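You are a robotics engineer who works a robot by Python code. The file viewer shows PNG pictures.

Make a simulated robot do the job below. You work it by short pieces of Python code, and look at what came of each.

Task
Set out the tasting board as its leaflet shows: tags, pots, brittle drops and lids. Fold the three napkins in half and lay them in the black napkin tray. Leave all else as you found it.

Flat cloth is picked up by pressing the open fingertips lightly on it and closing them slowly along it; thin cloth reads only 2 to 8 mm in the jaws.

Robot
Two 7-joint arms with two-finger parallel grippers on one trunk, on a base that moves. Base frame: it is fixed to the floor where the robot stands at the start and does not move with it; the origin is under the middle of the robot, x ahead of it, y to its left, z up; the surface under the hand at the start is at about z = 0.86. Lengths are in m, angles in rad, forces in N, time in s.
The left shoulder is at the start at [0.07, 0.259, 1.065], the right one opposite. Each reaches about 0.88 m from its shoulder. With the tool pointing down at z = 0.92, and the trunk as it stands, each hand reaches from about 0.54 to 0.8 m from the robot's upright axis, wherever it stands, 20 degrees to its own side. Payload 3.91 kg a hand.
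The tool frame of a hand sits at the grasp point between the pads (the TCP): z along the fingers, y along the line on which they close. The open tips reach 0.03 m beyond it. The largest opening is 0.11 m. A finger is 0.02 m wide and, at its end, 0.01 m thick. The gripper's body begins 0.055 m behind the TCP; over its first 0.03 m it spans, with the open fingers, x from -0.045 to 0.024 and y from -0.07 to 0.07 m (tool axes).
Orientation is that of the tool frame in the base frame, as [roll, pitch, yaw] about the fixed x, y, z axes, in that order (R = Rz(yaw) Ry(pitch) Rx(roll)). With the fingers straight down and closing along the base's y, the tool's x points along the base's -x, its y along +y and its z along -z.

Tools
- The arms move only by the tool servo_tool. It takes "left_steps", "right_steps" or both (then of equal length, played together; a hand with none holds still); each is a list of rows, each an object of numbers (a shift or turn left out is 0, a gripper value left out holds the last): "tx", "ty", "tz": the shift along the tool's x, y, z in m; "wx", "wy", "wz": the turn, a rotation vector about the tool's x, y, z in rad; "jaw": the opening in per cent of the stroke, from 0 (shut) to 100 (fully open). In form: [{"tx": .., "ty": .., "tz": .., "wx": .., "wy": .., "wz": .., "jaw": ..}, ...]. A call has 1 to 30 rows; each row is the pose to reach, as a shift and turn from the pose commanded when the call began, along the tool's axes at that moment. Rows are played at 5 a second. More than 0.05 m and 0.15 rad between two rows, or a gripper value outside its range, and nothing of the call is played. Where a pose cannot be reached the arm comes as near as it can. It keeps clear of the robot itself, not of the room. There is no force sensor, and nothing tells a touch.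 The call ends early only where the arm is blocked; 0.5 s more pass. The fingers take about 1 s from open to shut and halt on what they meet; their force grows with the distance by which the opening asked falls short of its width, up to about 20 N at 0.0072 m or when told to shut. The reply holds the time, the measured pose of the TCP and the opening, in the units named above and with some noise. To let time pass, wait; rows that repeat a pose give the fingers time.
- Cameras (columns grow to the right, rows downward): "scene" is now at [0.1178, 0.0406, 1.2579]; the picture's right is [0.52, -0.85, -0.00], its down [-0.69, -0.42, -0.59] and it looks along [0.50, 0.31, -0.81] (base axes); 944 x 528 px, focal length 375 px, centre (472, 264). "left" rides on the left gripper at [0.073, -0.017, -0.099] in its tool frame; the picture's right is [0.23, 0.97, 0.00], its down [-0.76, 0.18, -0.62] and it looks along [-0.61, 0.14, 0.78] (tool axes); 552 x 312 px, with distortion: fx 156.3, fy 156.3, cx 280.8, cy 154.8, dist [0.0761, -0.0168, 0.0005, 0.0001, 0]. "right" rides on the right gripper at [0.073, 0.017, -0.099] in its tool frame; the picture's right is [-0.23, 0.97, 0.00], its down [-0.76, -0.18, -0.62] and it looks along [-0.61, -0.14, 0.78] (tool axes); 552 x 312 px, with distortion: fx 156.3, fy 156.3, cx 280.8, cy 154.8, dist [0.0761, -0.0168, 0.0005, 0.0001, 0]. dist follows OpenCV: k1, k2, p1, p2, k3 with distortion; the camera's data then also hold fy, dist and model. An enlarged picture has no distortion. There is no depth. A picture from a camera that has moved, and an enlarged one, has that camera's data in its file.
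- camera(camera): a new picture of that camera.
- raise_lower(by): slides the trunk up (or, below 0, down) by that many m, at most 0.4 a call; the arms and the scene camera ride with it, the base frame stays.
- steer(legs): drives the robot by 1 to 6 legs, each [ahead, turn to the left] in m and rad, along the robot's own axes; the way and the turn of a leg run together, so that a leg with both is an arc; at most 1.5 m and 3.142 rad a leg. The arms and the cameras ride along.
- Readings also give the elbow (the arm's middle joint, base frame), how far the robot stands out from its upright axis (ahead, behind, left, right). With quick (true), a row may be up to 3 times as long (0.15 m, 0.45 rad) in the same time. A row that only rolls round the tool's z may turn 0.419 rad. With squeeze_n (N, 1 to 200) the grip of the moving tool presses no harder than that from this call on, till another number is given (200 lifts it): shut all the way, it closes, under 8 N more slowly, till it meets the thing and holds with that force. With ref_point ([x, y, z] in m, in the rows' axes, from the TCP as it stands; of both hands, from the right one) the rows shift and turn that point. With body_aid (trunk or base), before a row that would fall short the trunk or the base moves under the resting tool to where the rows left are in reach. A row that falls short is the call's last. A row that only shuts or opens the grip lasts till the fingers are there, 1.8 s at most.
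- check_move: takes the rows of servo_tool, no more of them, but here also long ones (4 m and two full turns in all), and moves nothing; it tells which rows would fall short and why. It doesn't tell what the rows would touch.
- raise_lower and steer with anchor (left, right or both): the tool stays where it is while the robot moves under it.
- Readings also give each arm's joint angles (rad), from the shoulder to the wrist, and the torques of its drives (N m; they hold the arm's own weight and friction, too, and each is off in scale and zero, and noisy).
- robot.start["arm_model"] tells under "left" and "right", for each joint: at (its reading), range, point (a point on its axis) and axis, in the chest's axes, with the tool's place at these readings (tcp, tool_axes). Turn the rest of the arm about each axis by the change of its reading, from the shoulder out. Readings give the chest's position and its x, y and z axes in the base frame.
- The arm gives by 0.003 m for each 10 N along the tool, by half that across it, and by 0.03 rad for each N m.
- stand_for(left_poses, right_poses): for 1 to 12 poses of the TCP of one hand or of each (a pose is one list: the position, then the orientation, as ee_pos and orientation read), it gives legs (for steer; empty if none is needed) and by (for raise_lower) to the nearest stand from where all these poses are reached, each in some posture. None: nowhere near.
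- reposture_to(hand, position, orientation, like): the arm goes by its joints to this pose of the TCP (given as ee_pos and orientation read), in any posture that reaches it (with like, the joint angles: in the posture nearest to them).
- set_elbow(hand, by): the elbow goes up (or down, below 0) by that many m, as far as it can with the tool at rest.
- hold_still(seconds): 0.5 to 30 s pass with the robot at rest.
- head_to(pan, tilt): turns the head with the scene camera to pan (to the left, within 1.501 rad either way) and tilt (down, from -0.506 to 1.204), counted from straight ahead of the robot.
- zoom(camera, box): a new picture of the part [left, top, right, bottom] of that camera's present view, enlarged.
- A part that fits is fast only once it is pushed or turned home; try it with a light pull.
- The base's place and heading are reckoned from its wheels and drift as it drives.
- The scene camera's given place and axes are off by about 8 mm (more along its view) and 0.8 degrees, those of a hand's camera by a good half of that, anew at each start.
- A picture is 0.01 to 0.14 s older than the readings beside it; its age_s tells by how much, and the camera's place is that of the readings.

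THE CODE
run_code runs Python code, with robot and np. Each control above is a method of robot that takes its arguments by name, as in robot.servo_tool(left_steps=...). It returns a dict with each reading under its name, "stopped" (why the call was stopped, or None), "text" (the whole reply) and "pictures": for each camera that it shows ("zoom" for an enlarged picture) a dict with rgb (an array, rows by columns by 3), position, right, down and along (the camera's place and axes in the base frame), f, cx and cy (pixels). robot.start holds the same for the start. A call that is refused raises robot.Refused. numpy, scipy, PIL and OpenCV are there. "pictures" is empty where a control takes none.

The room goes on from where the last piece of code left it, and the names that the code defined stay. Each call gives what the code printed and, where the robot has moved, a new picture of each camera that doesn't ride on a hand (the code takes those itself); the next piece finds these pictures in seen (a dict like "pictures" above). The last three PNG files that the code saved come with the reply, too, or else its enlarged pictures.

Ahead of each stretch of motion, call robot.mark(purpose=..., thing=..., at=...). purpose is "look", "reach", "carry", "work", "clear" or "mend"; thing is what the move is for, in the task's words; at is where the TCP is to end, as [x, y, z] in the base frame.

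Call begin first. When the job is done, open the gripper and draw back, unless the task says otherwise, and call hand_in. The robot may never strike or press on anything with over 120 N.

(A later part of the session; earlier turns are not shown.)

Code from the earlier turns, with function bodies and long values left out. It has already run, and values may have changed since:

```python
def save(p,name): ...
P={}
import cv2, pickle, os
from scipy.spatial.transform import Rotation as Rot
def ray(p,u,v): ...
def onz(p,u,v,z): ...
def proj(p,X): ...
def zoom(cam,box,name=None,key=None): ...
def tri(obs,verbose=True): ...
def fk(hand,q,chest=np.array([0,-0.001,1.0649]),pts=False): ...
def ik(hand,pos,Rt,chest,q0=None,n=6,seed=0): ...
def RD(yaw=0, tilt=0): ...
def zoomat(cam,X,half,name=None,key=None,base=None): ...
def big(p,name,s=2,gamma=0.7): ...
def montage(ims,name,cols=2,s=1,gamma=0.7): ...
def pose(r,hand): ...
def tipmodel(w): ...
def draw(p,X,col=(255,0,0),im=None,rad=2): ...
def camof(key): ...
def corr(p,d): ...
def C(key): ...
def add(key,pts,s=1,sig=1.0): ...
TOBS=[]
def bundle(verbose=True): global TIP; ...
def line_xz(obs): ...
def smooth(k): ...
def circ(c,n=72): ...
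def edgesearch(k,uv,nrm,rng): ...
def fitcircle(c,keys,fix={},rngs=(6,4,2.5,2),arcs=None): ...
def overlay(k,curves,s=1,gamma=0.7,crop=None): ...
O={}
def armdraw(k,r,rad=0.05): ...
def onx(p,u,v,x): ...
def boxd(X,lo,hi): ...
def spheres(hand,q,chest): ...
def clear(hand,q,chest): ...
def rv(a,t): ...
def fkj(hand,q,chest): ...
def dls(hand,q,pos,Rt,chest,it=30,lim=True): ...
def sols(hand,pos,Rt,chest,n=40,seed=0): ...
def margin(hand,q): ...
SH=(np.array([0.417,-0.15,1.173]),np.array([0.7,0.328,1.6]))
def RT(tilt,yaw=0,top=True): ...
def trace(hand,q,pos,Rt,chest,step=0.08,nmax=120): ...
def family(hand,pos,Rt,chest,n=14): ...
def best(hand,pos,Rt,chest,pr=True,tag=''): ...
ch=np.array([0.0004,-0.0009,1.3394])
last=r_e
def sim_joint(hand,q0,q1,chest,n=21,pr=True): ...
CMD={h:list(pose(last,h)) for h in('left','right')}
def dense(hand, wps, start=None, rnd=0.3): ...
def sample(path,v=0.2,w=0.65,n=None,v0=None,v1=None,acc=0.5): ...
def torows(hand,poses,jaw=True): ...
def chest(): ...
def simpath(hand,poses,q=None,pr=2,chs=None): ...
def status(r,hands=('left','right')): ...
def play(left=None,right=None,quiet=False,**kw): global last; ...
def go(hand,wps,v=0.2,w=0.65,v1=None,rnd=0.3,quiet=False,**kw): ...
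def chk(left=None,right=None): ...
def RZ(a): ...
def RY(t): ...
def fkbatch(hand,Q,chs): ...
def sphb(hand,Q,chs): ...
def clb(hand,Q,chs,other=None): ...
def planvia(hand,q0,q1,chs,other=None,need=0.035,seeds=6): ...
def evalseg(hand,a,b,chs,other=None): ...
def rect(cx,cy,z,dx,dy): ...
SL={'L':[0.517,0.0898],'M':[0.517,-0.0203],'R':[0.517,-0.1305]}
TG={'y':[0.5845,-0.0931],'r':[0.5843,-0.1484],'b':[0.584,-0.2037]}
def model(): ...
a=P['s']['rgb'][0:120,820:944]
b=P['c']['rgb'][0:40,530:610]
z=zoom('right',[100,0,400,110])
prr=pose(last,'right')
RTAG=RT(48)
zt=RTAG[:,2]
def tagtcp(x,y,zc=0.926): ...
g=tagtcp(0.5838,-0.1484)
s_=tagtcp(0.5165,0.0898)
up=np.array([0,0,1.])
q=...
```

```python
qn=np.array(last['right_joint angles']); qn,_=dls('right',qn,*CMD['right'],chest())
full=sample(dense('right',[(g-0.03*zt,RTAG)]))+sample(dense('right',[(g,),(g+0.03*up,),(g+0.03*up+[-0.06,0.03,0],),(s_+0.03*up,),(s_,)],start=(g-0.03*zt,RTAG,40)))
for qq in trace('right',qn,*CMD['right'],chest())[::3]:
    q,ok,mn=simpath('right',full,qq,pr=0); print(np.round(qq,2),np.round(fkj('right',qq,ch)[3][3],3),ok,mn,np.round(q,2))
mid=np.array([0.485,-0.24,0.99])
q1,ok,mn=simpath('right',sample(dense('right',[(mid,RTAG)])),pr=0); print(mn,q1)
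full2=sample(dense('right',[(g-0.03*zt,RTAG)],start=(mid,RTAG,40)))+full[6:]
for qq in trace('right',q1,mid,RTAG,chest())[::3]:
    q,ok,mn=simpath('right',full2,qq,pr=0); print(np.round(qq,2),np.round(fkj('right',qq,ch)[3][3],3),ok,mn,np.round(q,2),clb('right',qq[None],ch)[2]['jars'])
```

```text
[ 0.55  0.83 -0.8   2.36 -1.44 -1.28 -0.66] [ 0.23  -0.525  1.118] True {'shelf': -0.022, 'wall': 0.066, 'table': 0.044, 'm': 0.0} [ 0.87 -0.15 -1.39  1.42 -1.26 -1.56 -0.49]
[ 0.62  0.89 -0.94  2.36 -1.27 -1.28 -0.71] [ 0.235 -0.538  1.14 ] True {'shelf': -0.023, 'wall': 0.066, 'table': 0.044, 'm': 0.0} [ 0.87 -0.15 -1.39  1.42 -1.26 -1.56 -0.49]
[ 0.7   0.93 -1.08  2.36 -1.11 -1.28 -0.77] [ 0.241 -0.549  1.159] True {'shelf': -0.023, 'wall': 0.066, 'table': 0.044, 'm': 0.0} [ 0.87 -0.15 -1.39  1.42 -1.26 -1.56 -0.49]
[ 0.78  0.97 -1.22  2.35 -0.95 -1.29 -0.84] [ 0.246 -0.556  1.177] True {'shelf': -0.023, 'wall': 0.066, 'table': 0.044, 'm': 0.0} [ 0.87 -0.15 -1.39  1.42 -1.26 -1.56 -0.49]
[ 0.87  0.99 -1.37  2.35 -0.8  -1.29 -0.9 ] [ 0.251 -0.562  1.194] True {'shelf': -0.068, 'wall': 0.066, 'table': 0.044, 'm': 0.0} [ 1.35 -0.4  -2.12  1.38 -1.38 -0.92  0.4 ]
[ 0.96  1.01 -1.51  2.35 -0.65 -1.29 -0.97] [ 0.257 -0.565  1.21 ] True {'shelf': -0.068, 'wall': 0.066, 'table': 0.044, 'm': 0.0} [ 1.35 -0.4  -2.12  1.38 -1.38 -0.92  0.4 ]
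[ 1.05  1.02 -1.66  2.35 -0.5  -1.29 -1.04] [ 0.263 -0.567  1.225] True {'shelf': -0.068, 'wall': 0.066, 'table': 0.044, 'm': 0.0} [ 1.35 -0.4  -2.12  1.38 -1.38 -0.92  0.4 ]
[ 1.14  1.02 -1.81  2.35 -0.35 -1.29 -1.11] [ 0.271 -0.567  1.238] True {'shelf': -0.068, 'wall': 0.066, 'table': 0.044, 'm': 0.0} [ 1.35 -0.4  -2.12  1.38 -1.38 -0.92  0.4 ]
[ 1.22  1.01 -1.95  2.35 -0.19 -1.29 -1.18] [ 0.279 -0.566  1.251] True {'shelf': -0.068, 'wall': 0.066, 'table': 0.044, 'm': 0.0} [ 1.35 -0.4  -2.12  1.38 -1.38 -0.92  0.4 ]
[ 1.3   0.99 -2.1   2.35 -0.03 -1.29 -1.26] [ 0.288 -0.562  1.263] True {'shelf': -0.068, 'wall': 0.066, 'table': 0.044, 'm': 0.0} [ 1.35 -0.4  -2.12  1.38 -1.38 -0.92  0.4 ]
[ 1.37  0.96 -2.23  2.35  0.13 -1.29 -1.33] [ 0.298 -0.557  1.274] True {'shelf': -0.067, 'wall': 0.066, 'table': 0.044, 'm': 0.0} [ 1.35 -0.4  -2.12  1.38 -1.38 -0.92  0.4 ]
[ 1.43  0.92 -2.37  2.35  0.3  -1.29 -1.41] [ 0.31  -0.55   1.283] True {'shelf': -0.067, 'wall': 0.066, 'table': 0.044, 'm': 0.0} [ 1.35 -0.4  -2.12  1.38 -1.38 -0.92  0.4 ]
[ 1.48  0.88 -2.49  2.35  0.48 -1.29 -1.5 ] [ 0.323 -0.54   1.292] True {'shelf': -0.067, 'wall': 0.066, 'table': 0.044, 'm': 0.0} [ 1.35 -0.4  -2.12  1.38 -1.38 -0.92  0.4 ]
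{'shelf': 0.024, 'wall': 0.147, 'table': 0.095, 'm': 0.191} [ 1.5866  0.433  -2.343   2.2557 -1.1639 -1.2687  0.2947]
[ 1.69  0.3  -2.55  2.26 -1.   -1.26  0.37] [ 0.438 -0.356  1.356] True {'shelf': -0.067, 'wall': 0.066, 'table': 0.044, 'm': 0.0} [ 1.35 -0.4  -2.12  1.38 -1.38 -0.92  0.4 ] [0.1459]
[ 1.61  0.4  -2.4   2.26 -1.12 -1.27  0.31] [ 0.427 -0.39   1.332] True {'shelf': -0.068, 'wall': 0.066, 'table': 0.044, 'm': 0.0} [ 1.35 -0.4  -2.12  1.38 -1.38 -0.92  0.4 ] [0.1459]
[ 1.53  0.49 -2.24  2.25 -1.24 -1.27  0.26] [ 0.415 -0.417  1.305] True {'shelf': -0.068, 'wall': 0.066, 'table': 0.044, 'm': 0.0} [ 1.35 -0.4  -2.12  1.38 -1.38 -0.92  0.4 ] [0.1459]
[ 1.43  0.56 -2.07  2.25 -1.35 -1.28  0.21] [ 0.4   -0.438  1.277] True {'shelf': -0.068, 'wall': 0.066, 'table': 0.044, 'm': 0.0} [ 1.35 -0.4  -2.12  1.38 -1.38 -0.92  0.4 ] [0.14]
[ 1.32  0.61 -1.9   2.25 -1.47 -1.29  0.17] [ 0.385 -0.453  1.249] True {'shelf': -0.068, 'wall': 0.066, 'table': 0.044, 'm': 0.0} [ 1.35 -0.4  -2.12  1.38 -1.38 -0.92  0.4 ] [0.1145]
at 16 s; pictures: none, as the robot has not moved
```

```python
pre=g-0.03*zt
F=family('right',pre,RTAG,chest())
for qq in F[::3]:
    q,ok,mn=simpath('right',full[6:],qq,pr=0)
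    print(np.round(qq,2),np.round(fkj('right',qq,ch)[3][3],3),ok,mn['shelf'],mn['m'],np.round(q,2),evalseg('right',qn,qq,chest())[0]['shelf'],evalseg('right',qn,qq,chest())[1:])
```

```text
[ 0.44  0.37 -1.09  1.93  0.94 -1.33 -2.95] [ 0.239 -0.371  1.018] True 0.022 0.0 [ 0.79 -0.15 -1.8   1.41  1.29 -1.56 -2.63] 0.016 (0.045, 0.0, 0.214)
[ 0.49  0.42 -1.15  1.94  0.82 -1.35 -2.76] [ 0.249 -0.389  1.03 ] True 0.029 0.202 [ 0.82 -0.11 -1.81  1.46  1.06 -1.58 -2.4 ] 0.022 (0.035, 0.0, 0.197)
[ 0.53  0.46 -1.19  1.95  0.68 -1.37 -2.58] [ 0.257 -0.403  1.041] True 0.029 0.319 [ 0.83 -0.08 -1.78  1.5   0.84 -1.59 -2.2 ] 0.026 (0.028, 0.0, 0.186)
[ 0.56  0.49 -1.21  1.95  0.52 -1.38 -2.4 ] [ 0.264 -0.414  1.051] True 0.029 0.331 [ 0.84 -0.06 -1.75  1.53  0.64 -1.59 -2.04] 0.03 (0.022, 0.0, 0.179)
[ 0.59  0.52 -1.22  1.96  0.36 -1.38 -2.23] [ 0.27  -0.422  1.06 ] True 0.029 0.338 [ 0.84 -0.04 -1.71  1.55  0.46 -1.59 -1.89] 0.032 (0.018, 0.0, 0.175)
[ 0.61  0.53 -1.22  1.96  0.19 -1.38 -2.06] [ 0.275 -0.429  1.068] True 0.029 0.343 [ 0.84 -0.03 -1.66  1.56  0.27 -1.59 -1.75] 0.034 (0.015, 0.0, 0.172)
[ 0.64  0.55 -1.21  1.96  0.02 -1.39 -1.9 ] [ 0.282 -0.433  1.075] True 0.029 0.345 [ 0.84 -0.03 -1.62  1.57  0.08 -1.59 -1.6 ] 0.035 (0.012, 0.0, 0.171)
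[ 0.67  0.55 -1.21  1.96 -0.15 -1.39 -1.73] [ 0.289 -0.435  1.082] True 0.029 0.344 [ 0.83 -0.03 -1.57  1.57 -0.12 -1.59 -1.46] 0.035 (0.011, 0.0, 0.17)
[ 0.71  0.56 -1.22  1.96 -0.32 -1.38 -1.56] [ 0.297 -0.436  1.09 ] True 0.025 0.341 [ 0.83 -0.03 -1.52  1.56 -0.31 -1.59 -1.31] 0.036 (0.01, 0.0, 0.17)
[ 0.74  0.55 -1.23  1.95 -0.48 -1.38 -1.39] [ 0.306 -0.435  1.099] True 0.015 0.335 [ 0.83 -0.05 -1.48  1.54 -0.52 -1.59 -1.15] 0.033 (0.01, 0.0, 0.17)
[ 0.79  0.55 -1.25  1.95 -0.64 -1.37 -1.22] [ 0.318 -0.433  1.109] True 0.004 0.324 [ 0.83 -0.07 -1.43  1.52 -0.74 -1.59 -0.97] 0.027 (0.011, 0.0, 0.17)
[ 0.85  0.54 -1.3   1.94 -0.78 -1.36 -1.04] [ 0.331 -0.43   1.121] True -0.007 0.298 [ 0.84 -0.1  -1.4   1.48 -0.99 -1.59 -0.75] 0.021 (0.011, 0.0, 0.17)
[ 0.92  0.53 -1.37  1.93 -0.9  -1.34 -0.86] [ 0.346 -0.425  1.136] True -0.016 0.003 [ 0.87 -0.15 -1.39  1.42 -1.26 -1.56 -0.49] 0.011 (0.012, 0.0, 0.17)
[ 1.    0.51 -1.46  1.92 -1.   -1.32 -0.68] [ 0.362 -0.419  1.156] True -0.023 0.0 [ 0.87 -0.15 -1.39  1.42 -1.26 -1.56 -0.49] -0.002 (0.012, 0.0, 0.17)
[ 1.09  0.49 -1.59  1.92 -1.06 -1.29 -0.51] [ 0.38  -0.411  1.179] True -0.023 0.0 [ 0.87 -0.15 -1.39  1.42 -1.26 -1.56 -0.49] -0.014 (0.012, 0.0, 0.17)
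[ 1.19  0.45 -1.73  1.92 -1.09 -1.25 -0.36] [ 0.397 -0.399  1.205] True -0.068 0.0 [ 1.35 -0.4  -2.12  1.38 -1.38 -0.92  0.4 ] -0.025 (0.013, 0.0, 0.17)
[ 1.3   0.41 -1.88  1.92 -1.08 -1.21 -0.22] [ 0.413 -0.384  1.233] True -0.068 0.0 [ 1.35 -0.4  -2.12  1.38 -1.38 -0.92  0.4 ] -0.035 (0.014, 0.002, 0.171)
[ 1.39  0.35 -2.04  1.92 -1.06 -1.17 -0.09] [ 0.427 -0.364  1.262] True -0.068 0.0 [ 1.35 -0.4  -2.12  1.38 -1.38 -0.92  0.4 ] -0.042 (0.019, 0.005, 0.174)
[ 1.49  0.27 -2.19  1.92 -1.01 -1.12  0.04] [ 0.439 -0.338  1.29 ] True -0.068 0.0 [ 1.35 -0.4  -2.12  1.38 -1.38 -0.92  0.4 ] -0.044 (0.028, 0.009, 0.18)
[ 1.57  0.18 -2.34  1.93 -0.96 -1.08  0.16] [ 0.446 -0.308  1.317] True -0.068 0.0 [ 1.35 -0.4  -2.12  1.38 -1.38 -0.92  0.4 ] -0.044 (0.04, 0.014, 0.193)
[ 1.64  0.08 -2.49  1.93 -0.89 -1.04  0.28] [ 0.45  -0.272  1.341] True -0.065 0.0 [ 1.35 -0.4  -2.12  1.38 -1.38 -0.92  0.4 ] -0.049 (0.055, 0.021, 0.213)
[ 0.3   0.18 -0.84  1.92  1.09 -1.25  2.89] [ 0.2   -0.307  0.985] False 0.029 0.0 [ 0.28 -0.39 -1.03  1.39  1.36 -0.89  2.77] -0.005 (0.084, 0.0, 0.293)
[ 0.23  0.08 -0.71  1.92  1.08 -1.2   2.74] [ 0.181 -0.272  0.977] False 0.029 0.0 [ 0.28 -0.39 -1.03  1.39  1.36 -0.89  2.77] -0.015 (0.108, 0.0, 0.342)
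[ 0.18 -0.03 -0.57  1.92  1.05 -1.16  2.59] [ 0.164 -0.234  0.973] False 0.029 0.0 [ 0.28 -0.39 -1.03  1.39  1.36 -0.89  2.77] -0.028 (0.136, 0.0, 0.4)
[ 0.14 -0.15 -0.44  1.92  1.   -1.11  2.46] [ 0.149 -0.193  0.975] False 0.029 0.0 [ 0.28 -0.39 -1.03  1.39  1.36 -0.89  2.77] -0.045 (0.167, 0.0, 0.466)
[ 0.11 -0.27 -0.3   1.93  0.93 -1.06  2.33] [ 0.138 -0.15   0.983] False 0.029 0.0 [ 0.28 -0.39 -1.03  1.39  1.36 -0.89  2.77] -0.068 (0.2, 0.0, 0.538)
[ 0.09 -0.4  -0.16  1.93  0.85 -1.02  2.21] [ 0.132 -0.109  0.997] False 0.029 0.0 [ 0.28 -0.39 -1.03  1.39  1.36 -0.89  2.77] -0.09 (0.234, 0.0, 0.615)
at 16 s; pictures: none, as the robot has not moved
```

```python
def repost(hand,pos,R,like):
    global last
    r=robot.reposture_to(hand=hand,position=[float(x) for x in pos],orientation=[float(x) for x in Rot.from_matrix(R).as_euler('xyz')],like=[float(x) for x in like])
    last=r; CMD[hand]=[np.array(pos,float),np.array(R)]; status(r,[hand]); return r
pre=g-0.038*zt
qg=min(family('right',pre,RTAG,chest()),key=lambda q:abs(q[4]-0.35)+abs(q[6]+2.2))
Q=qn+(qg-qn)*np.linspace(0,1,11)[:,None]; pos,Rt,_=fkbatch('right',Q,chest())
print(np.round(pos+Rt[:,:,2]*0.03,3)); print(qg,evalseg('right',qn,qg,chest()))
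assert (pos+Rt[:,:,2]*0.03)[:,0].max()<0.568
robot.mark(purpose="reach", thing="red tag", at=list(map(float,pre)))
r=repost('right',pre,RTAG,qg)
P['R3']=robot.camera(camera='right')['pictures']['right']
zoomat('right',[0.575,-0.148,0.925],60,key='R3_tag',base=P['R3'])
zoomat('right',[0.517,0.03,0.89],70,key='R3_slots',base=P['R3'])
montage([overlay('R3',model(),s=1.6),overlay('R3_tag',model(),s=1.6),overlay('R3_slots',model(),s=1.6),overlay('R3_tag',[],s=1.6)],'z0.png',gamma=1)
```

```text
[[ 0.482 -0.285  0.98 ]
 [ 0.496 -0.265  0.979]
 [ 0.509 -0.245  0.978]
 [ 0.521 -0.227  0.977]
 [ 0.531 -0.21   0.975]
 [ 0.54  -0.195  0.973]
 [ 0.548 -0.182  0.97 ]
 [ 0.554 -0.17   0.966]
 [ 0.559 -0.161  0.96 ]
 [ 0.563 -0.154  0.953]
 [ 0.564 -0.148  0.943]]
[ 0.6108  0.5298 -1.2549  1.9871  0.3804 -1.4066 -2.2185] ({'shelf': 0.03, 'wall': 0.059, 'jars': -0.032, 'table': 0.037, 'body': 0.182, 'lw': 0.824}, 0.016, 0.0, 0.169)
t 17.6 stopped None [] chest [0.0002, -0.0012, 1.3394]
right [ 0.5422 -0.1486  0.9631] err [ 0.  -0.2 -0.4] [ 0.001 -0.    -0.001] w 0.044 q [ 0.61  0.53 -1.26  1.99  0.39 -1.41 -2.23] elb [0.274, -0.427, 1.065] shelf 0.034
at 18 s; pictures: scene, z0.png
```

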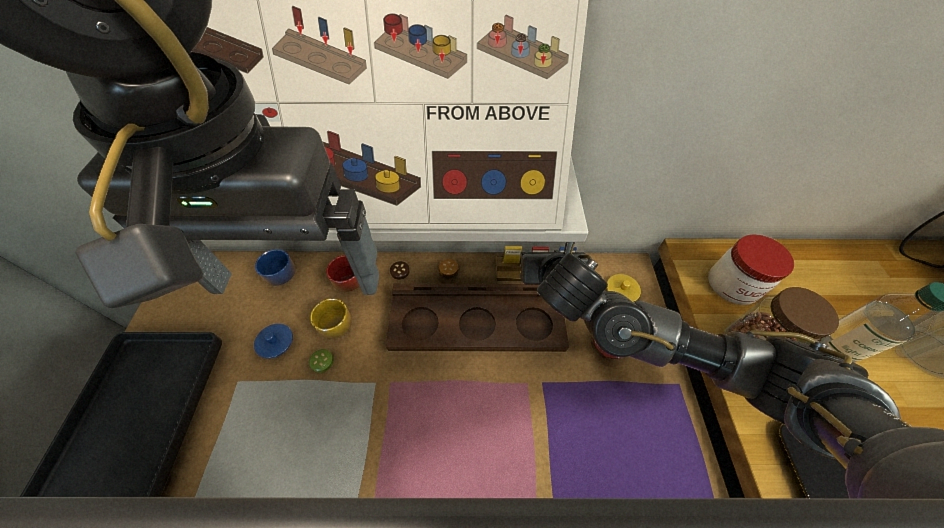

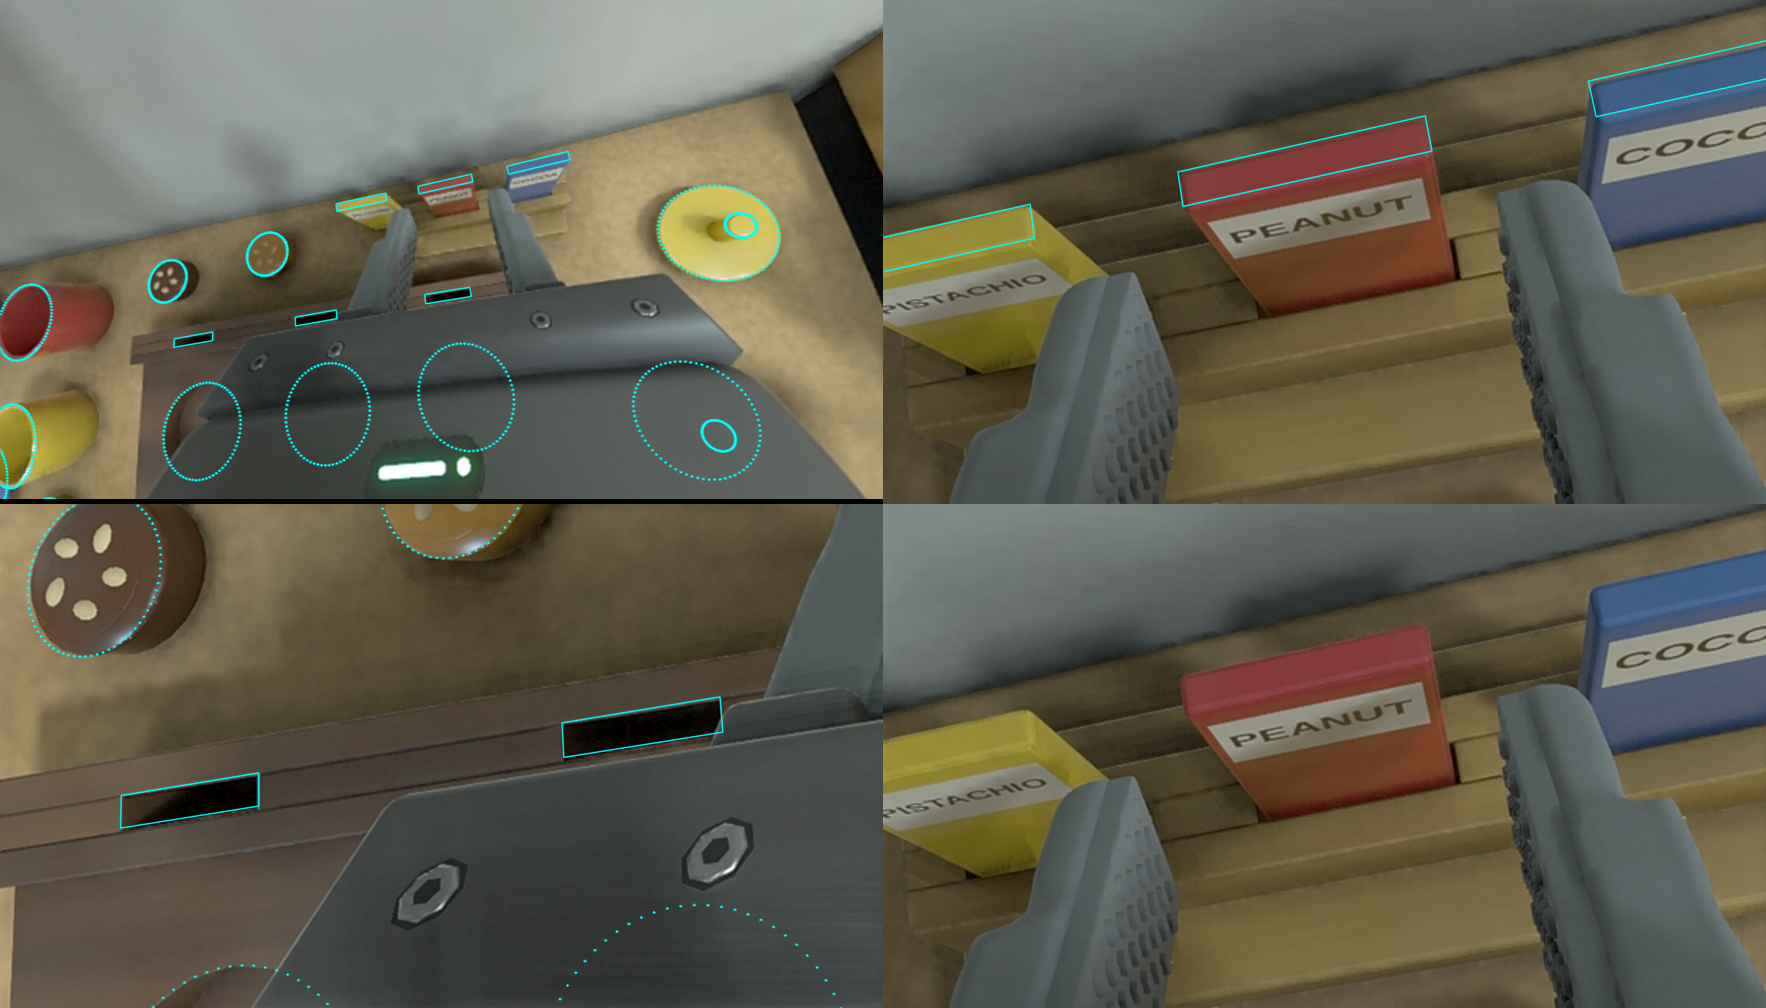

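```python
a=cv2.cvtColor(P['e']['rgb'],cv2.COLOR_RGB2GRAY).astype(np.float32); b=cv2.cvtColor(seen['scene']['rgb'],cv2.COLOR_RGB2GRAY).astype(np.float32)
def shift(a,b,box):
    l,t,r_,bt=box; res=cv2.matchTemplate(b[t-8:bt+8,l-8:r_+8],a[t:bt,l:r_],cv2.TM_CCOEFF_NORMED); j=np.unravel_index(res.argmax(),res.shape); return (j[1]-8,j[0]-8,round(float(res.max()),2))
print('brown lid',shift(a,b,(775,283,842,322)),'sugar',shift(a,b,(705,232,798,285)),'pot',shift(a,b,(250,320,345,378)))
def jard(X):
    out=[]
    for cx,cy,top in((0.388,-0.508,1.045),(0.512,-0.515,1.015),(0.37,-0.66,1.10)):
        dr=np.hypot(X[...,0]-cx,X[...,1]-cy)-0.055; dz=X[...,2]-top
        out.append(np.hypot(np.maximum(dr,0),np.maximum(dz,0))+np.minimum(np.maximum(dr,dz),0))
    out.append(boxd(X,np.array([0.0,-1.2,0.5]),np.array([0.7,-0.42,0.93])))
    return np.min(out,0)
def clear(hand,q,chs):
    c=clb(hand,np.array(q)[None],chs)[2]; return {k:float(v[0]) for k,v in c.items()}
def clb(hand,Q,chs,other=None):
    pos,Rt,X,r=sphb(hand,Q,chs)
    body=(chs+[-0.15,-0.17,-0.13],chs+[0.135,0.17,0.1]); head=(chs+[-0.05,-0.1,0.1],chs+[0.17,0.1,0.35])
    c=dict(shelf=(boxd(X,*SH)-r).min(1),wall=(0.63-X[...,0]-r).min(1),jars=(jard(X)-r).min(1),table=(X[...,2]-r-0.86)[:,:14].min(1),body=(np.minimum(boxd(X,*body),boxd(X,*head))-r)[:,5:].min(1))
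    if other is not None:
        Xo,ro=other; c['other']=(np.linalg.norm(X[:,:,None]-Xo[None,None],axis=-1)-r[None,:,None]-ro[None,None]).min((1,2))
    return pos,Rt,c
def simpath(hand,poses,q=None,pr=2,chs=None):
    q=np.array(last[hand+'_joint angles'] if q is None else q); chs=chest() if chs is None else chs; mn={}; allok=True
    for i,(p,R,j) in enumerate(poses):
        q,ok=dls(hand,q,p,R,chs); c=clear(hand,q,chs); c['m']=margin(hand,q); allok&=ok
        for k in c: mn[k]=min(mn.get(k,9),c[k])
        if pr and (i%pr==0 or i==len(poses)-1): print(i,np.round(p,3),ok,np.round(q,2),'elb',np.round(fkj(hand,q,chs)[3][3],2),{k:round(float(v),3) for k,v in c.items()})
    return q,allok,{k:round(float(v),3) for k,v in mn.items()}
print(evalseg('right',qn,qg,chest()))
TG={'y':[0.5843,-0.0931],'r':[0.5836,-0.1484],'b':[0.5832,-0.2036]}
g=tagtcp(*TG['r'])
robot.mark(purpose="reach", thing="red tag", at=list(map(float,g)))
go('right',[(g,RTAG)],v=0.08)
r=play(right=[(g,RTAG,20)])
zoomat('right',[0.583,-0.148,0.92],46,key='R4_tag')
robot.mark(purpose="carry", thing="red tag", at=list(map(float,g+0.032*up)))
go('right',[(g+0.032*up,)],v=0.06)
zoomat('right',[0.583,-0.148,0.935],46,key='R5_tag')
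montage([P[k]['rgb'] for k in('R4_tag','R5_tag')],'z0.png',s=1.7,gamma=0.6)
```

```text
brown lid (np.int64(0), np.int64(0), 0.99) sugar (np.int64(0), np.int64(0), 0.95) pot (np.int64(0), np.int64(0), 0.85)
({'shelf': 0.032, 'wall': 0.06, 'jars': 0.018, 'table': 0.145, 'body': 0.182}, 0.016, 0.0, 0.169)
t 18.7 stopped None ["right joints allow a turn about the tool's z of: [2.443, -3.142]"] chest [0.0002, -0.001, 1.3394]
right [ 0.5703 -0.1483  0.9381] err [0.1 0.1 0.1] [ 0.    -0.002  0.   ] w 0.044 q [ 0.53  0.47 -1.1   1.85  0.28 -1.3  -2.26] elb [0.26, -0.406, 1.045] shelf 0.058
t 19.5 stopped None ["right joints allow a turn about the tool's z of: [2.443, -3.142]"] chest [0.0001, -0.001, 1.3394]
right [ 0.5706 -0.1485  0.9379] err [ 0.4 -0.1 -0.1] [ 0.    -0.002  0.   ] w 0.0333 q [ 0.53  0.47 -1.1   1.85  0.28 -1.29 -2.26] elb [0.26, -0.406, 1.045] shelf 0.058
t 20.5 stopped None ["right joints allow a turn about the tool's z of: [2.793, -3.142]"] chest [0.0002, -0.0009, 1.3394]
right [ 0.5698 -0.1484  0.9697] err [-0.4  0.  -0.3] [-0. -0. -0.] w 0.0333 q [ 0.52  0.45 -1.02  1.92  0.22 -1.38 -2.28] elb [0.261, -0.403, 1.043] shelf 0.026
at 21 s; pictures: scene, z0.png
```

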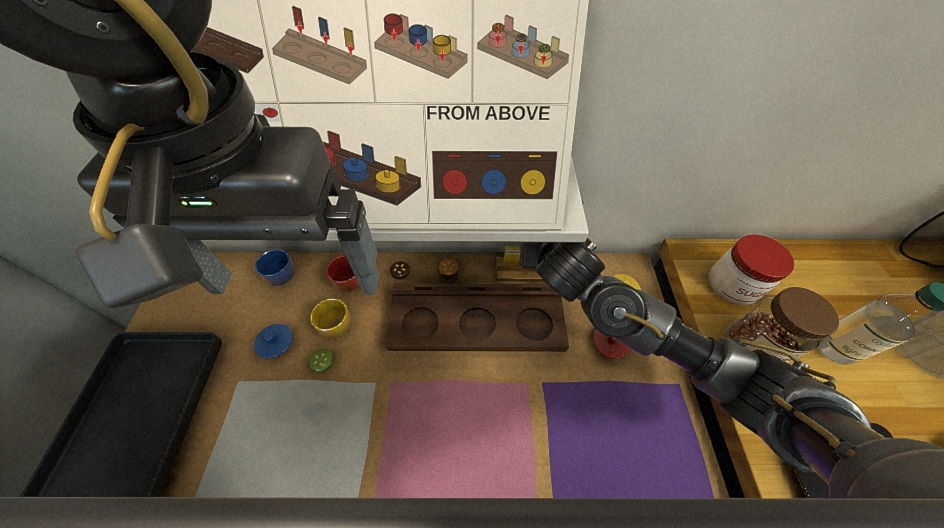

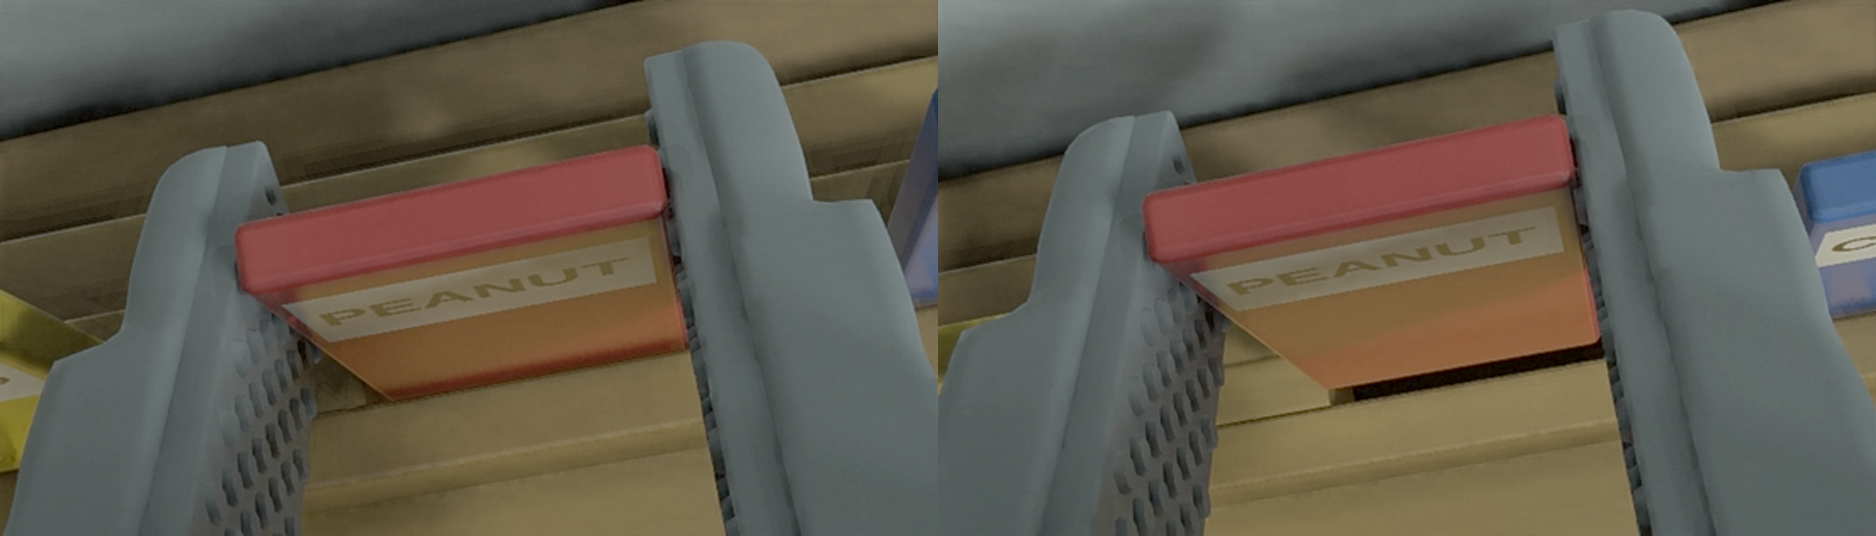

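```python
def edge3(k,a,b,wd,s=1.7):
    p=C(k); da=ray(p,a[0]/s,a[1]/s); db=ray(p,b[0]/s,b[1]/s); o=p['position']
    A=onz(p,a[0]/s,a[1]/s,0.9);B=onz(p,b[0]/s,b[1]/s,0.9); f=wd/np.linalg.norm(A-B)
    return o+(A-o)*f,o+(B-o)*f
for wd in(0.033,0.034):
    print('bottom',edge3('R5_tag',(390,389),(660,343),wd)); print('top',edge3('R5_tag',(212,264),(636,186),wd))
print([onx(C('R5_tag'),u/1.7,v/1.7,0.5806) for u,v in((390,389),(660,343))])
print('rack slot near edge',onz(C('R5_tag'),394/1.7,405/1.7,0.892),onz(C('R5_tag'),660/1.7,361/1.7,0.892))
SL={'L':[0.5170,0.0901],'M':[0.5169,-0.0202],'R':[0.5167,-0.1305]}
s_=tagtcp(*SL['L'])
wps=[(g+0.034*up+[-0.045,0.02,0],),(s_+0.034*up+[0,-0.03,0],),(s_+0.026*up,)]
ps=sample(dense('right',wps),v=0.18); print(simpath('right',ps,pr=2))
```

```text
bottom (array([ 0.58  , -0.1323,  0.9015]), array([ 0.5795, -0.1653,  0.9015]))
top (array([ 0.5792, -0.1325,  0.9743]), array([ 0.5787, -0.1654,  0.9743]))
bottom (array([ 0.5811, -0.1313,  0.8957]), array([ 0.5805, -0.1653,  0.8957]))
top (array([ 0.5803, -0.1315,  0.9708]), array([ 0.5797, -0.1655,  0.9708]))
[array([ 0.5806, -0.1317,  0.8984]), array([ 0.5806, -0.1653,  0.8952])]
rack slot near edge [ 0.5796 -0.1308  0.892 ] [ 0.5789 -0.1649  0.892 ]
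0 [ 0.552 -0.14   0.971] True [ 0.6   0.49 -1.18  1.97  0.3  -1.42 -2.21] elb [ 0.28 -0.41  1.06] {'shelf': 0.025, 'wall': 0.05, 'jars': 0.033, 'table': 0.139, 'body': 0.211, 'm': 0.543}
2 [ 0.52  -0.085  0.972] True [ 0.84  0.42 -1.58  1.99  0.41 -1.57 -1.97] elb [ 0.34 -0.39  1.1 ] {'shelf': 0.033, 'wall': 0.081, 'jars': 0.034, 'table': 0.159, 'body': 0.198, 'm': 0.442}
4 [ 0.512 -0.014  0.972] True [ 0.88  0.24 -1.65  1.88  0.4  -1.64 -1.89] elb [ 0.36 -0.32  1.1 ] {'shelf': 0.037, 'wall': 0.09, 'jars': 0.086, 'table': 0.159, 'body': 0.197, 'm': 0.363}
6 [0.504 0.055 0.972] True [ 0.88  0.06 -1.66  1.73  0.39 -1.68 -1.87] elb [ 0.36 -0.25  1.1 ] {'shelf': 0.042, 'wall': 0.097, 'jars': 0.15, 'table': 0.159, 'body': 0.195, 'm': 0.328}
8 [0.504 0.09  0.964] True [ 0.87 -0.04 -1.66  1.62  0.38 -1.65 -1.87] elb [ 0.36 -0.22  1.09] {'shelf': 0.047, 'wall': 0.098, 'jars': 0.183, 'table': 0.151, 'body': 0.191, 'm': 0.353}
(array([ 0.8658, -0.0357, -1.6558,  1.6152,  0.3811, -1.6546, -1.8657]), True, {'shelf': 0.025, 'wall': 0.05, 'jars': 0.019, 'table': 0.139, 'body': 0.191, 'm': 0.328})
at 21 s; pictures: none, as the robot has not moved
```

```python
R1=RZ(0.8)@RTAG
s_=tagtcp(*SL['L'])+[0.0004,0.0002,0]
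robot.mark(purpose="carry", thing="red tag", at=list(map(float,s_)))
go('right',[(g+0.034*up+[-0.045,0.02,0],),(s_+0.034*up+[0,-0.04,0],R1),(s_+0.029*up,)],v=0.18)
zoomat('right',[0.517,0.09,0.92],46,key='R6_tag')
montage([overlay('R6_tag',model(),s=1.7,gamma=0.5),overlay('R6_tag',[],s=1.7,gamma=0.5)],'z0.png',gamma=1)
```

```text
t 22.7 stopped None ["right joints allow a turn about the tool's z of: [5.585, -2.443]"] chest [0.0002, -0.0005, 1.3399]
right [0.5044 0.0905 0.9671] err [0.4 0.2 0.1] [-0.002  0.002 -0.001] w 0.0329 q [ 0.86 -0.03 -1.63  1.63  0.32 -1.65 -1.84] elb [0.355, -0.22, 1.092] shelf 0.045
at 23 s; pictures: scene, z0.png
```

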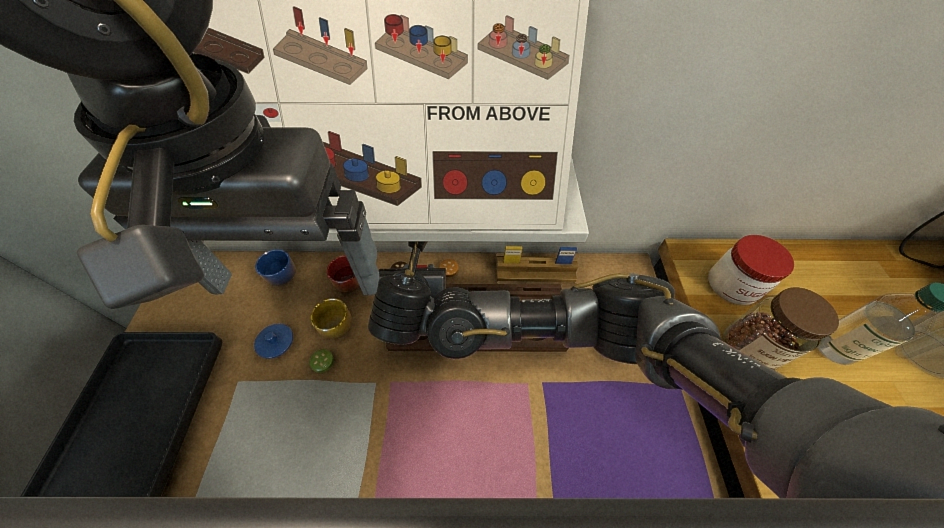

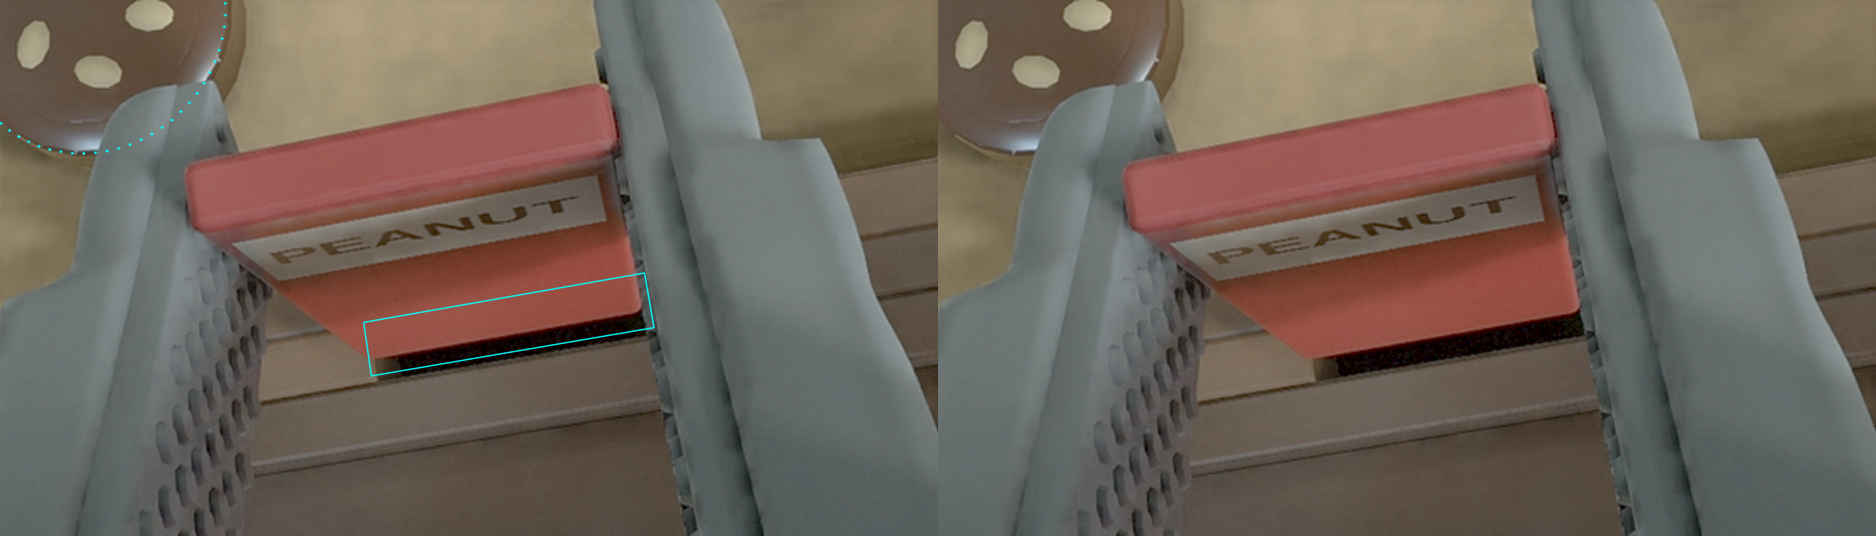

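```python
p=C('R6_tag'); s=1.7
print('slot near',onz(p,377/s,381/s,0.8905),onz(p,645/s,336/s,0.8905))
print('slot far line',onz(p,300/s,343/s,0.8905),onz(p,900/s,237/s,0.8905),'near line',onz(p,270/s,401/s,0.8905),onz(p,900/s,296/s,0.8905))
for z in(0.893,0.895,0.897): print(z,onz(p,369/s,358/s,z),onz(p,641/s,311/s,z))
print('top',[onz(p,u/s,v/s,0.9685) for u,v in((400,121),(410,191),(187,200),(614,120))])
```

```text
slot near [0.5127 0.1075 0.8905] [0.5127 0.0734 0.8905]
slot far line [0.5193 0.1167 0.8905] [0.5194 0.041  0.8905] near line [0.5125 0.1216 0.8905] [0.5122 0.0424 0.8905]
0.893 [0.5154 0.1076 0.893 ] [0.5154 0.0733 0.893 ]
0.895 [0.5151 0.1073 0.895 ] [0.5151 0.0733 0.895 ]
0.897 [0.5147 0.107  0.897 ] [0.5147 0.0734 0.897 ]
top [array([0.5205, 0.0896, 0.9685]), array([0.5147, 0.0897, 0.9685]), array([0.5174, 0.1075, 0.9685]), array([0.5173, 0.0732, 0.9685])]
at 23 s; pictures: none, as the robot has not moved
```

```python
s2=s_+[-0.0011,-0.0006,0]
tq0=np.array(last['right_joint torques'])
go('right',[(s2+0.027*up,),(s2+0.018*up,),(s2+0.004*up,)],v=0.035,rnd=0)
print(np.array(last['right_joint torques'])-tq0)
zoomat('right',[0.517,0.09,0.91],46,key='R7_tag')
montage([overlay('R7_tag',[],s=1.7,gamma=0.5)],'z0.png',gamma=1,cols=1)
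```

```text
t 23.9 stopped None ["right joints allow a turn about the tool's z of: [5.76, -2.618]"] chest [0.0002, -0.0007, 1.3399]
right [0.5035 0.0898 0.9421] err [0.6 0.1 0.1] [-0.001  0.002  0.001] w 0.0329 q [ 0.84 -0.03 -1.66  1.58  0.32 -1.6  -1.81] elb [0.35, -0.22, 1.086] shelf 0.057
[-0.56 -0.03  0.01 -0.42  0.   -0.06  0.02]
at 24 s; pictures: scene, z0.png
```

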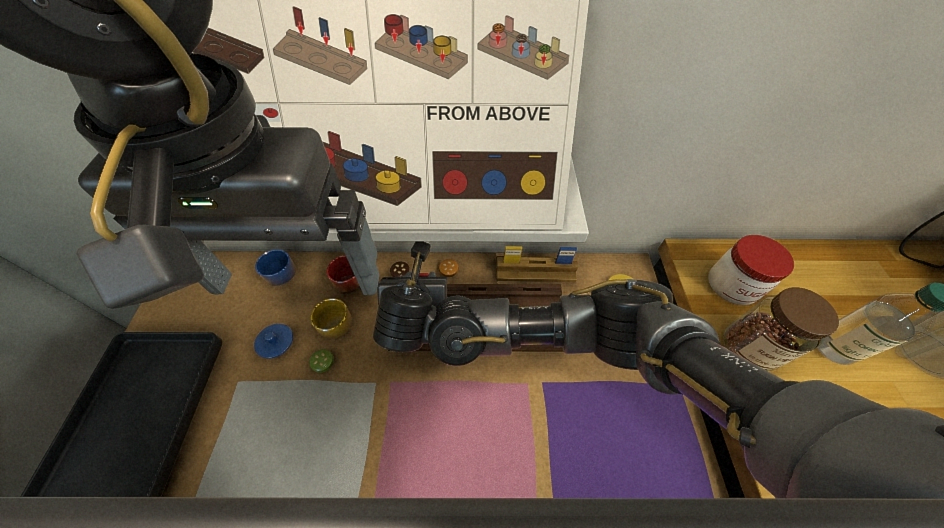

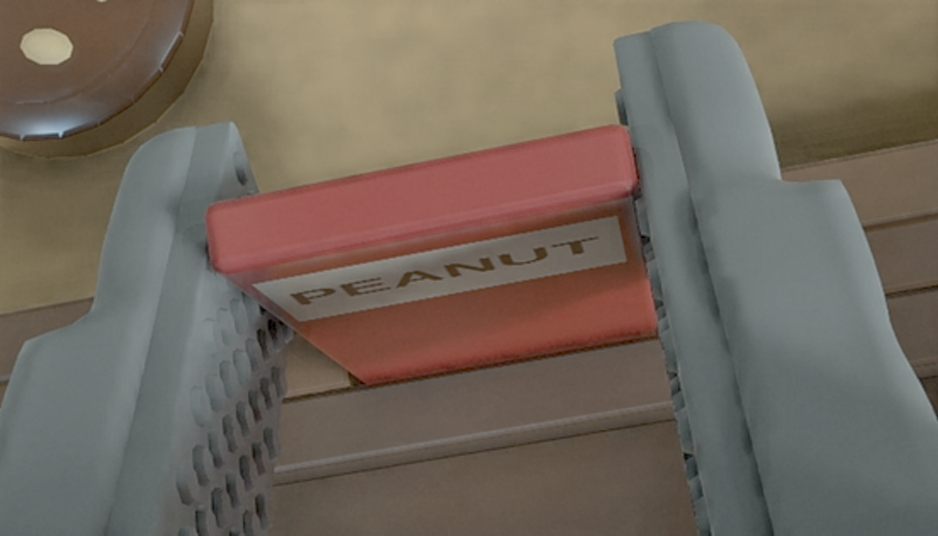

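```python
def force(hand,tq_ref):
    q=np.array(last[hand+'_joint angles']); J=fkj(hand,q,chest())[2]; dt=np.array(last[hand+'_joint torques'])-tq_ref
    wt=1/np.array([.3,.3,.2,.25,.08,.08,.05])
    return -np.linalg.lstsq(J[:3].T*wt[:,None],dt*wt,rcond=None)[0]
tq0=np.array(last['right_joint torques'])
robot.mark(purpose="work", thing="red tag", at=list(map(float,s2-0.002*up)))
go('right',[(s2-0.002*up,)],v=0.02)
print(np.array(last['right_joint torques'])-tq0, 'F',force('right',tq0))
zoomat('right',[0.517,0.09,0.906],46,key='R8_tag')
montage([overlay('R8_tag',[],s=1.7,gamma=0.5)],'z0.png',gamma=1,cols=1)
```

```text
t 24.8 stopped None ["right joints allow a turn about the tool's z of: [5.934, -2.793]"] chest [-0.0003, -0.001, 1.3399]
right [0.5029 0.0899 0.9379] err [-0.   0.2  1.9] [-0.001 -0.003 -0.001] w 0.0329 q [ 0.84 -0.03 -1.68  1.57  0.32 -1.59 -1.79] elb [0.349, -0.219, 1.087] shelf 0.058
[-1.42  0.21 -1.6  -0.59 -0.3  -0.05  0.02] F [ 0.6865 -0.6463  4.0978]
at 25 s; pictures: scene, z0.png
```

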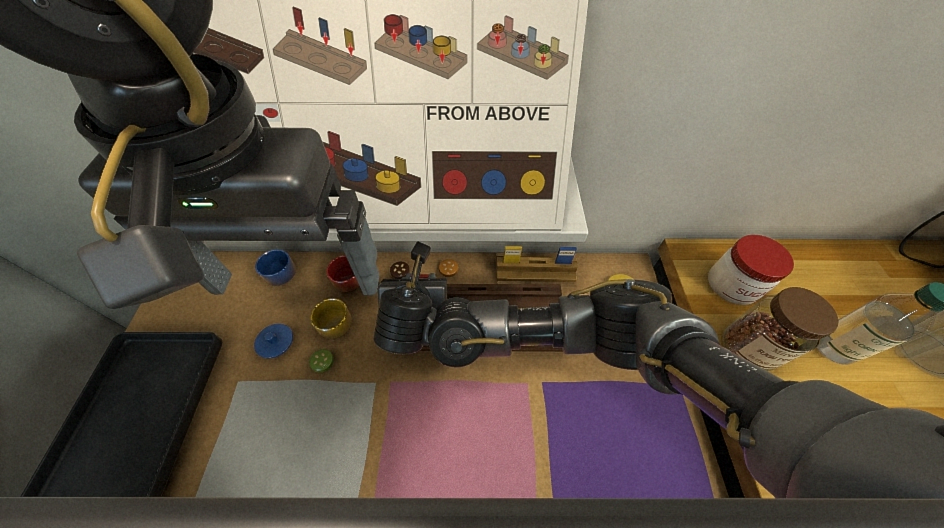

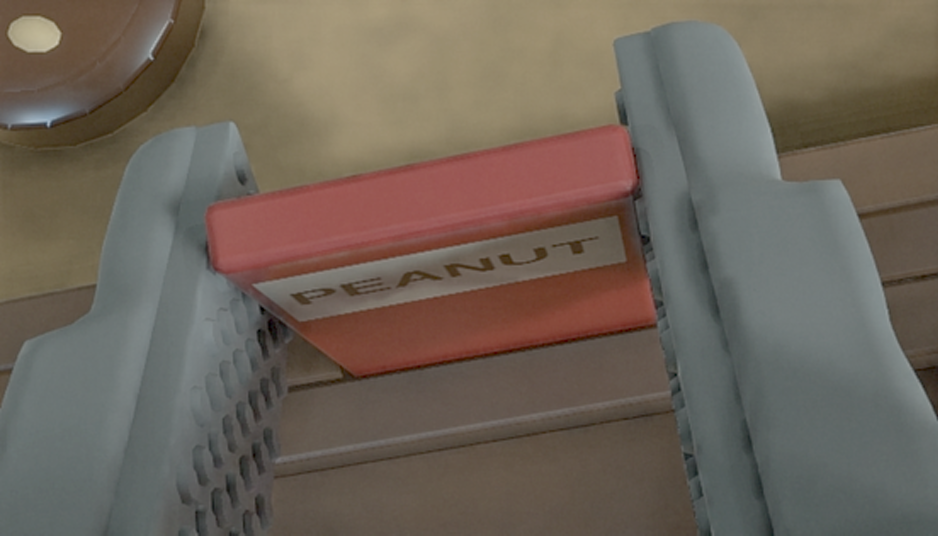

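```python
go('right',[(s2-0.0055*up,)],v=0.02)
print('F',force('right',tq0))
zoomat('right',[0.517,0.09,0.906],46,key='R8_tag')
go('right',[(s2+0.002*up,)],v=0.02)
print('F',force('right',tq0))
zoomat('right',[0.517,0.09,0.906],46,key='R9_tag')
montage([overlay(k,model(),s=1.7,gamma=0.5) for k in('R8_tag','R9_tag')],'z0.png',gamma=1,cols=2)
```

```text
t 25.3 stopped None ["right joints allow a turn about the tool's z of: [5.934, -2.793]"] chest [-0.0014, -0.0015, 1.3401]
right [0.5026 0.0899 0.9378] err [-0.3  0.2  5.3] [-0.    -0.009 -0.002] w 0.0329 q [ 0.85 -0.03 -1.69  1.56  0.32 -1.58 -1.78] elb [0.35, -0.218, 1.087] shelf 0.058
F [ 0.87   -1.4163 10.0089]
t 26.2 stopped None ["right joints allow a turn about the tool's z of: [5.76, -2.793]"] chest [0.0002, -0.0008, 1.3397]
right [0.5031 0.0902 0.9397] err [ 0.2  0.5 -0.3] [-0.    -0.     0.002] w 0.0329 q [ 0.84 -0.03 -1.67  1.57  0.31 -1.59 -1.8 ] elb [0.349, -0.219, 1.086] shelf 0.058
F [ 0.1593  0.3122 -1.5763]
at 26 s; pictures: scene, z0.png
```

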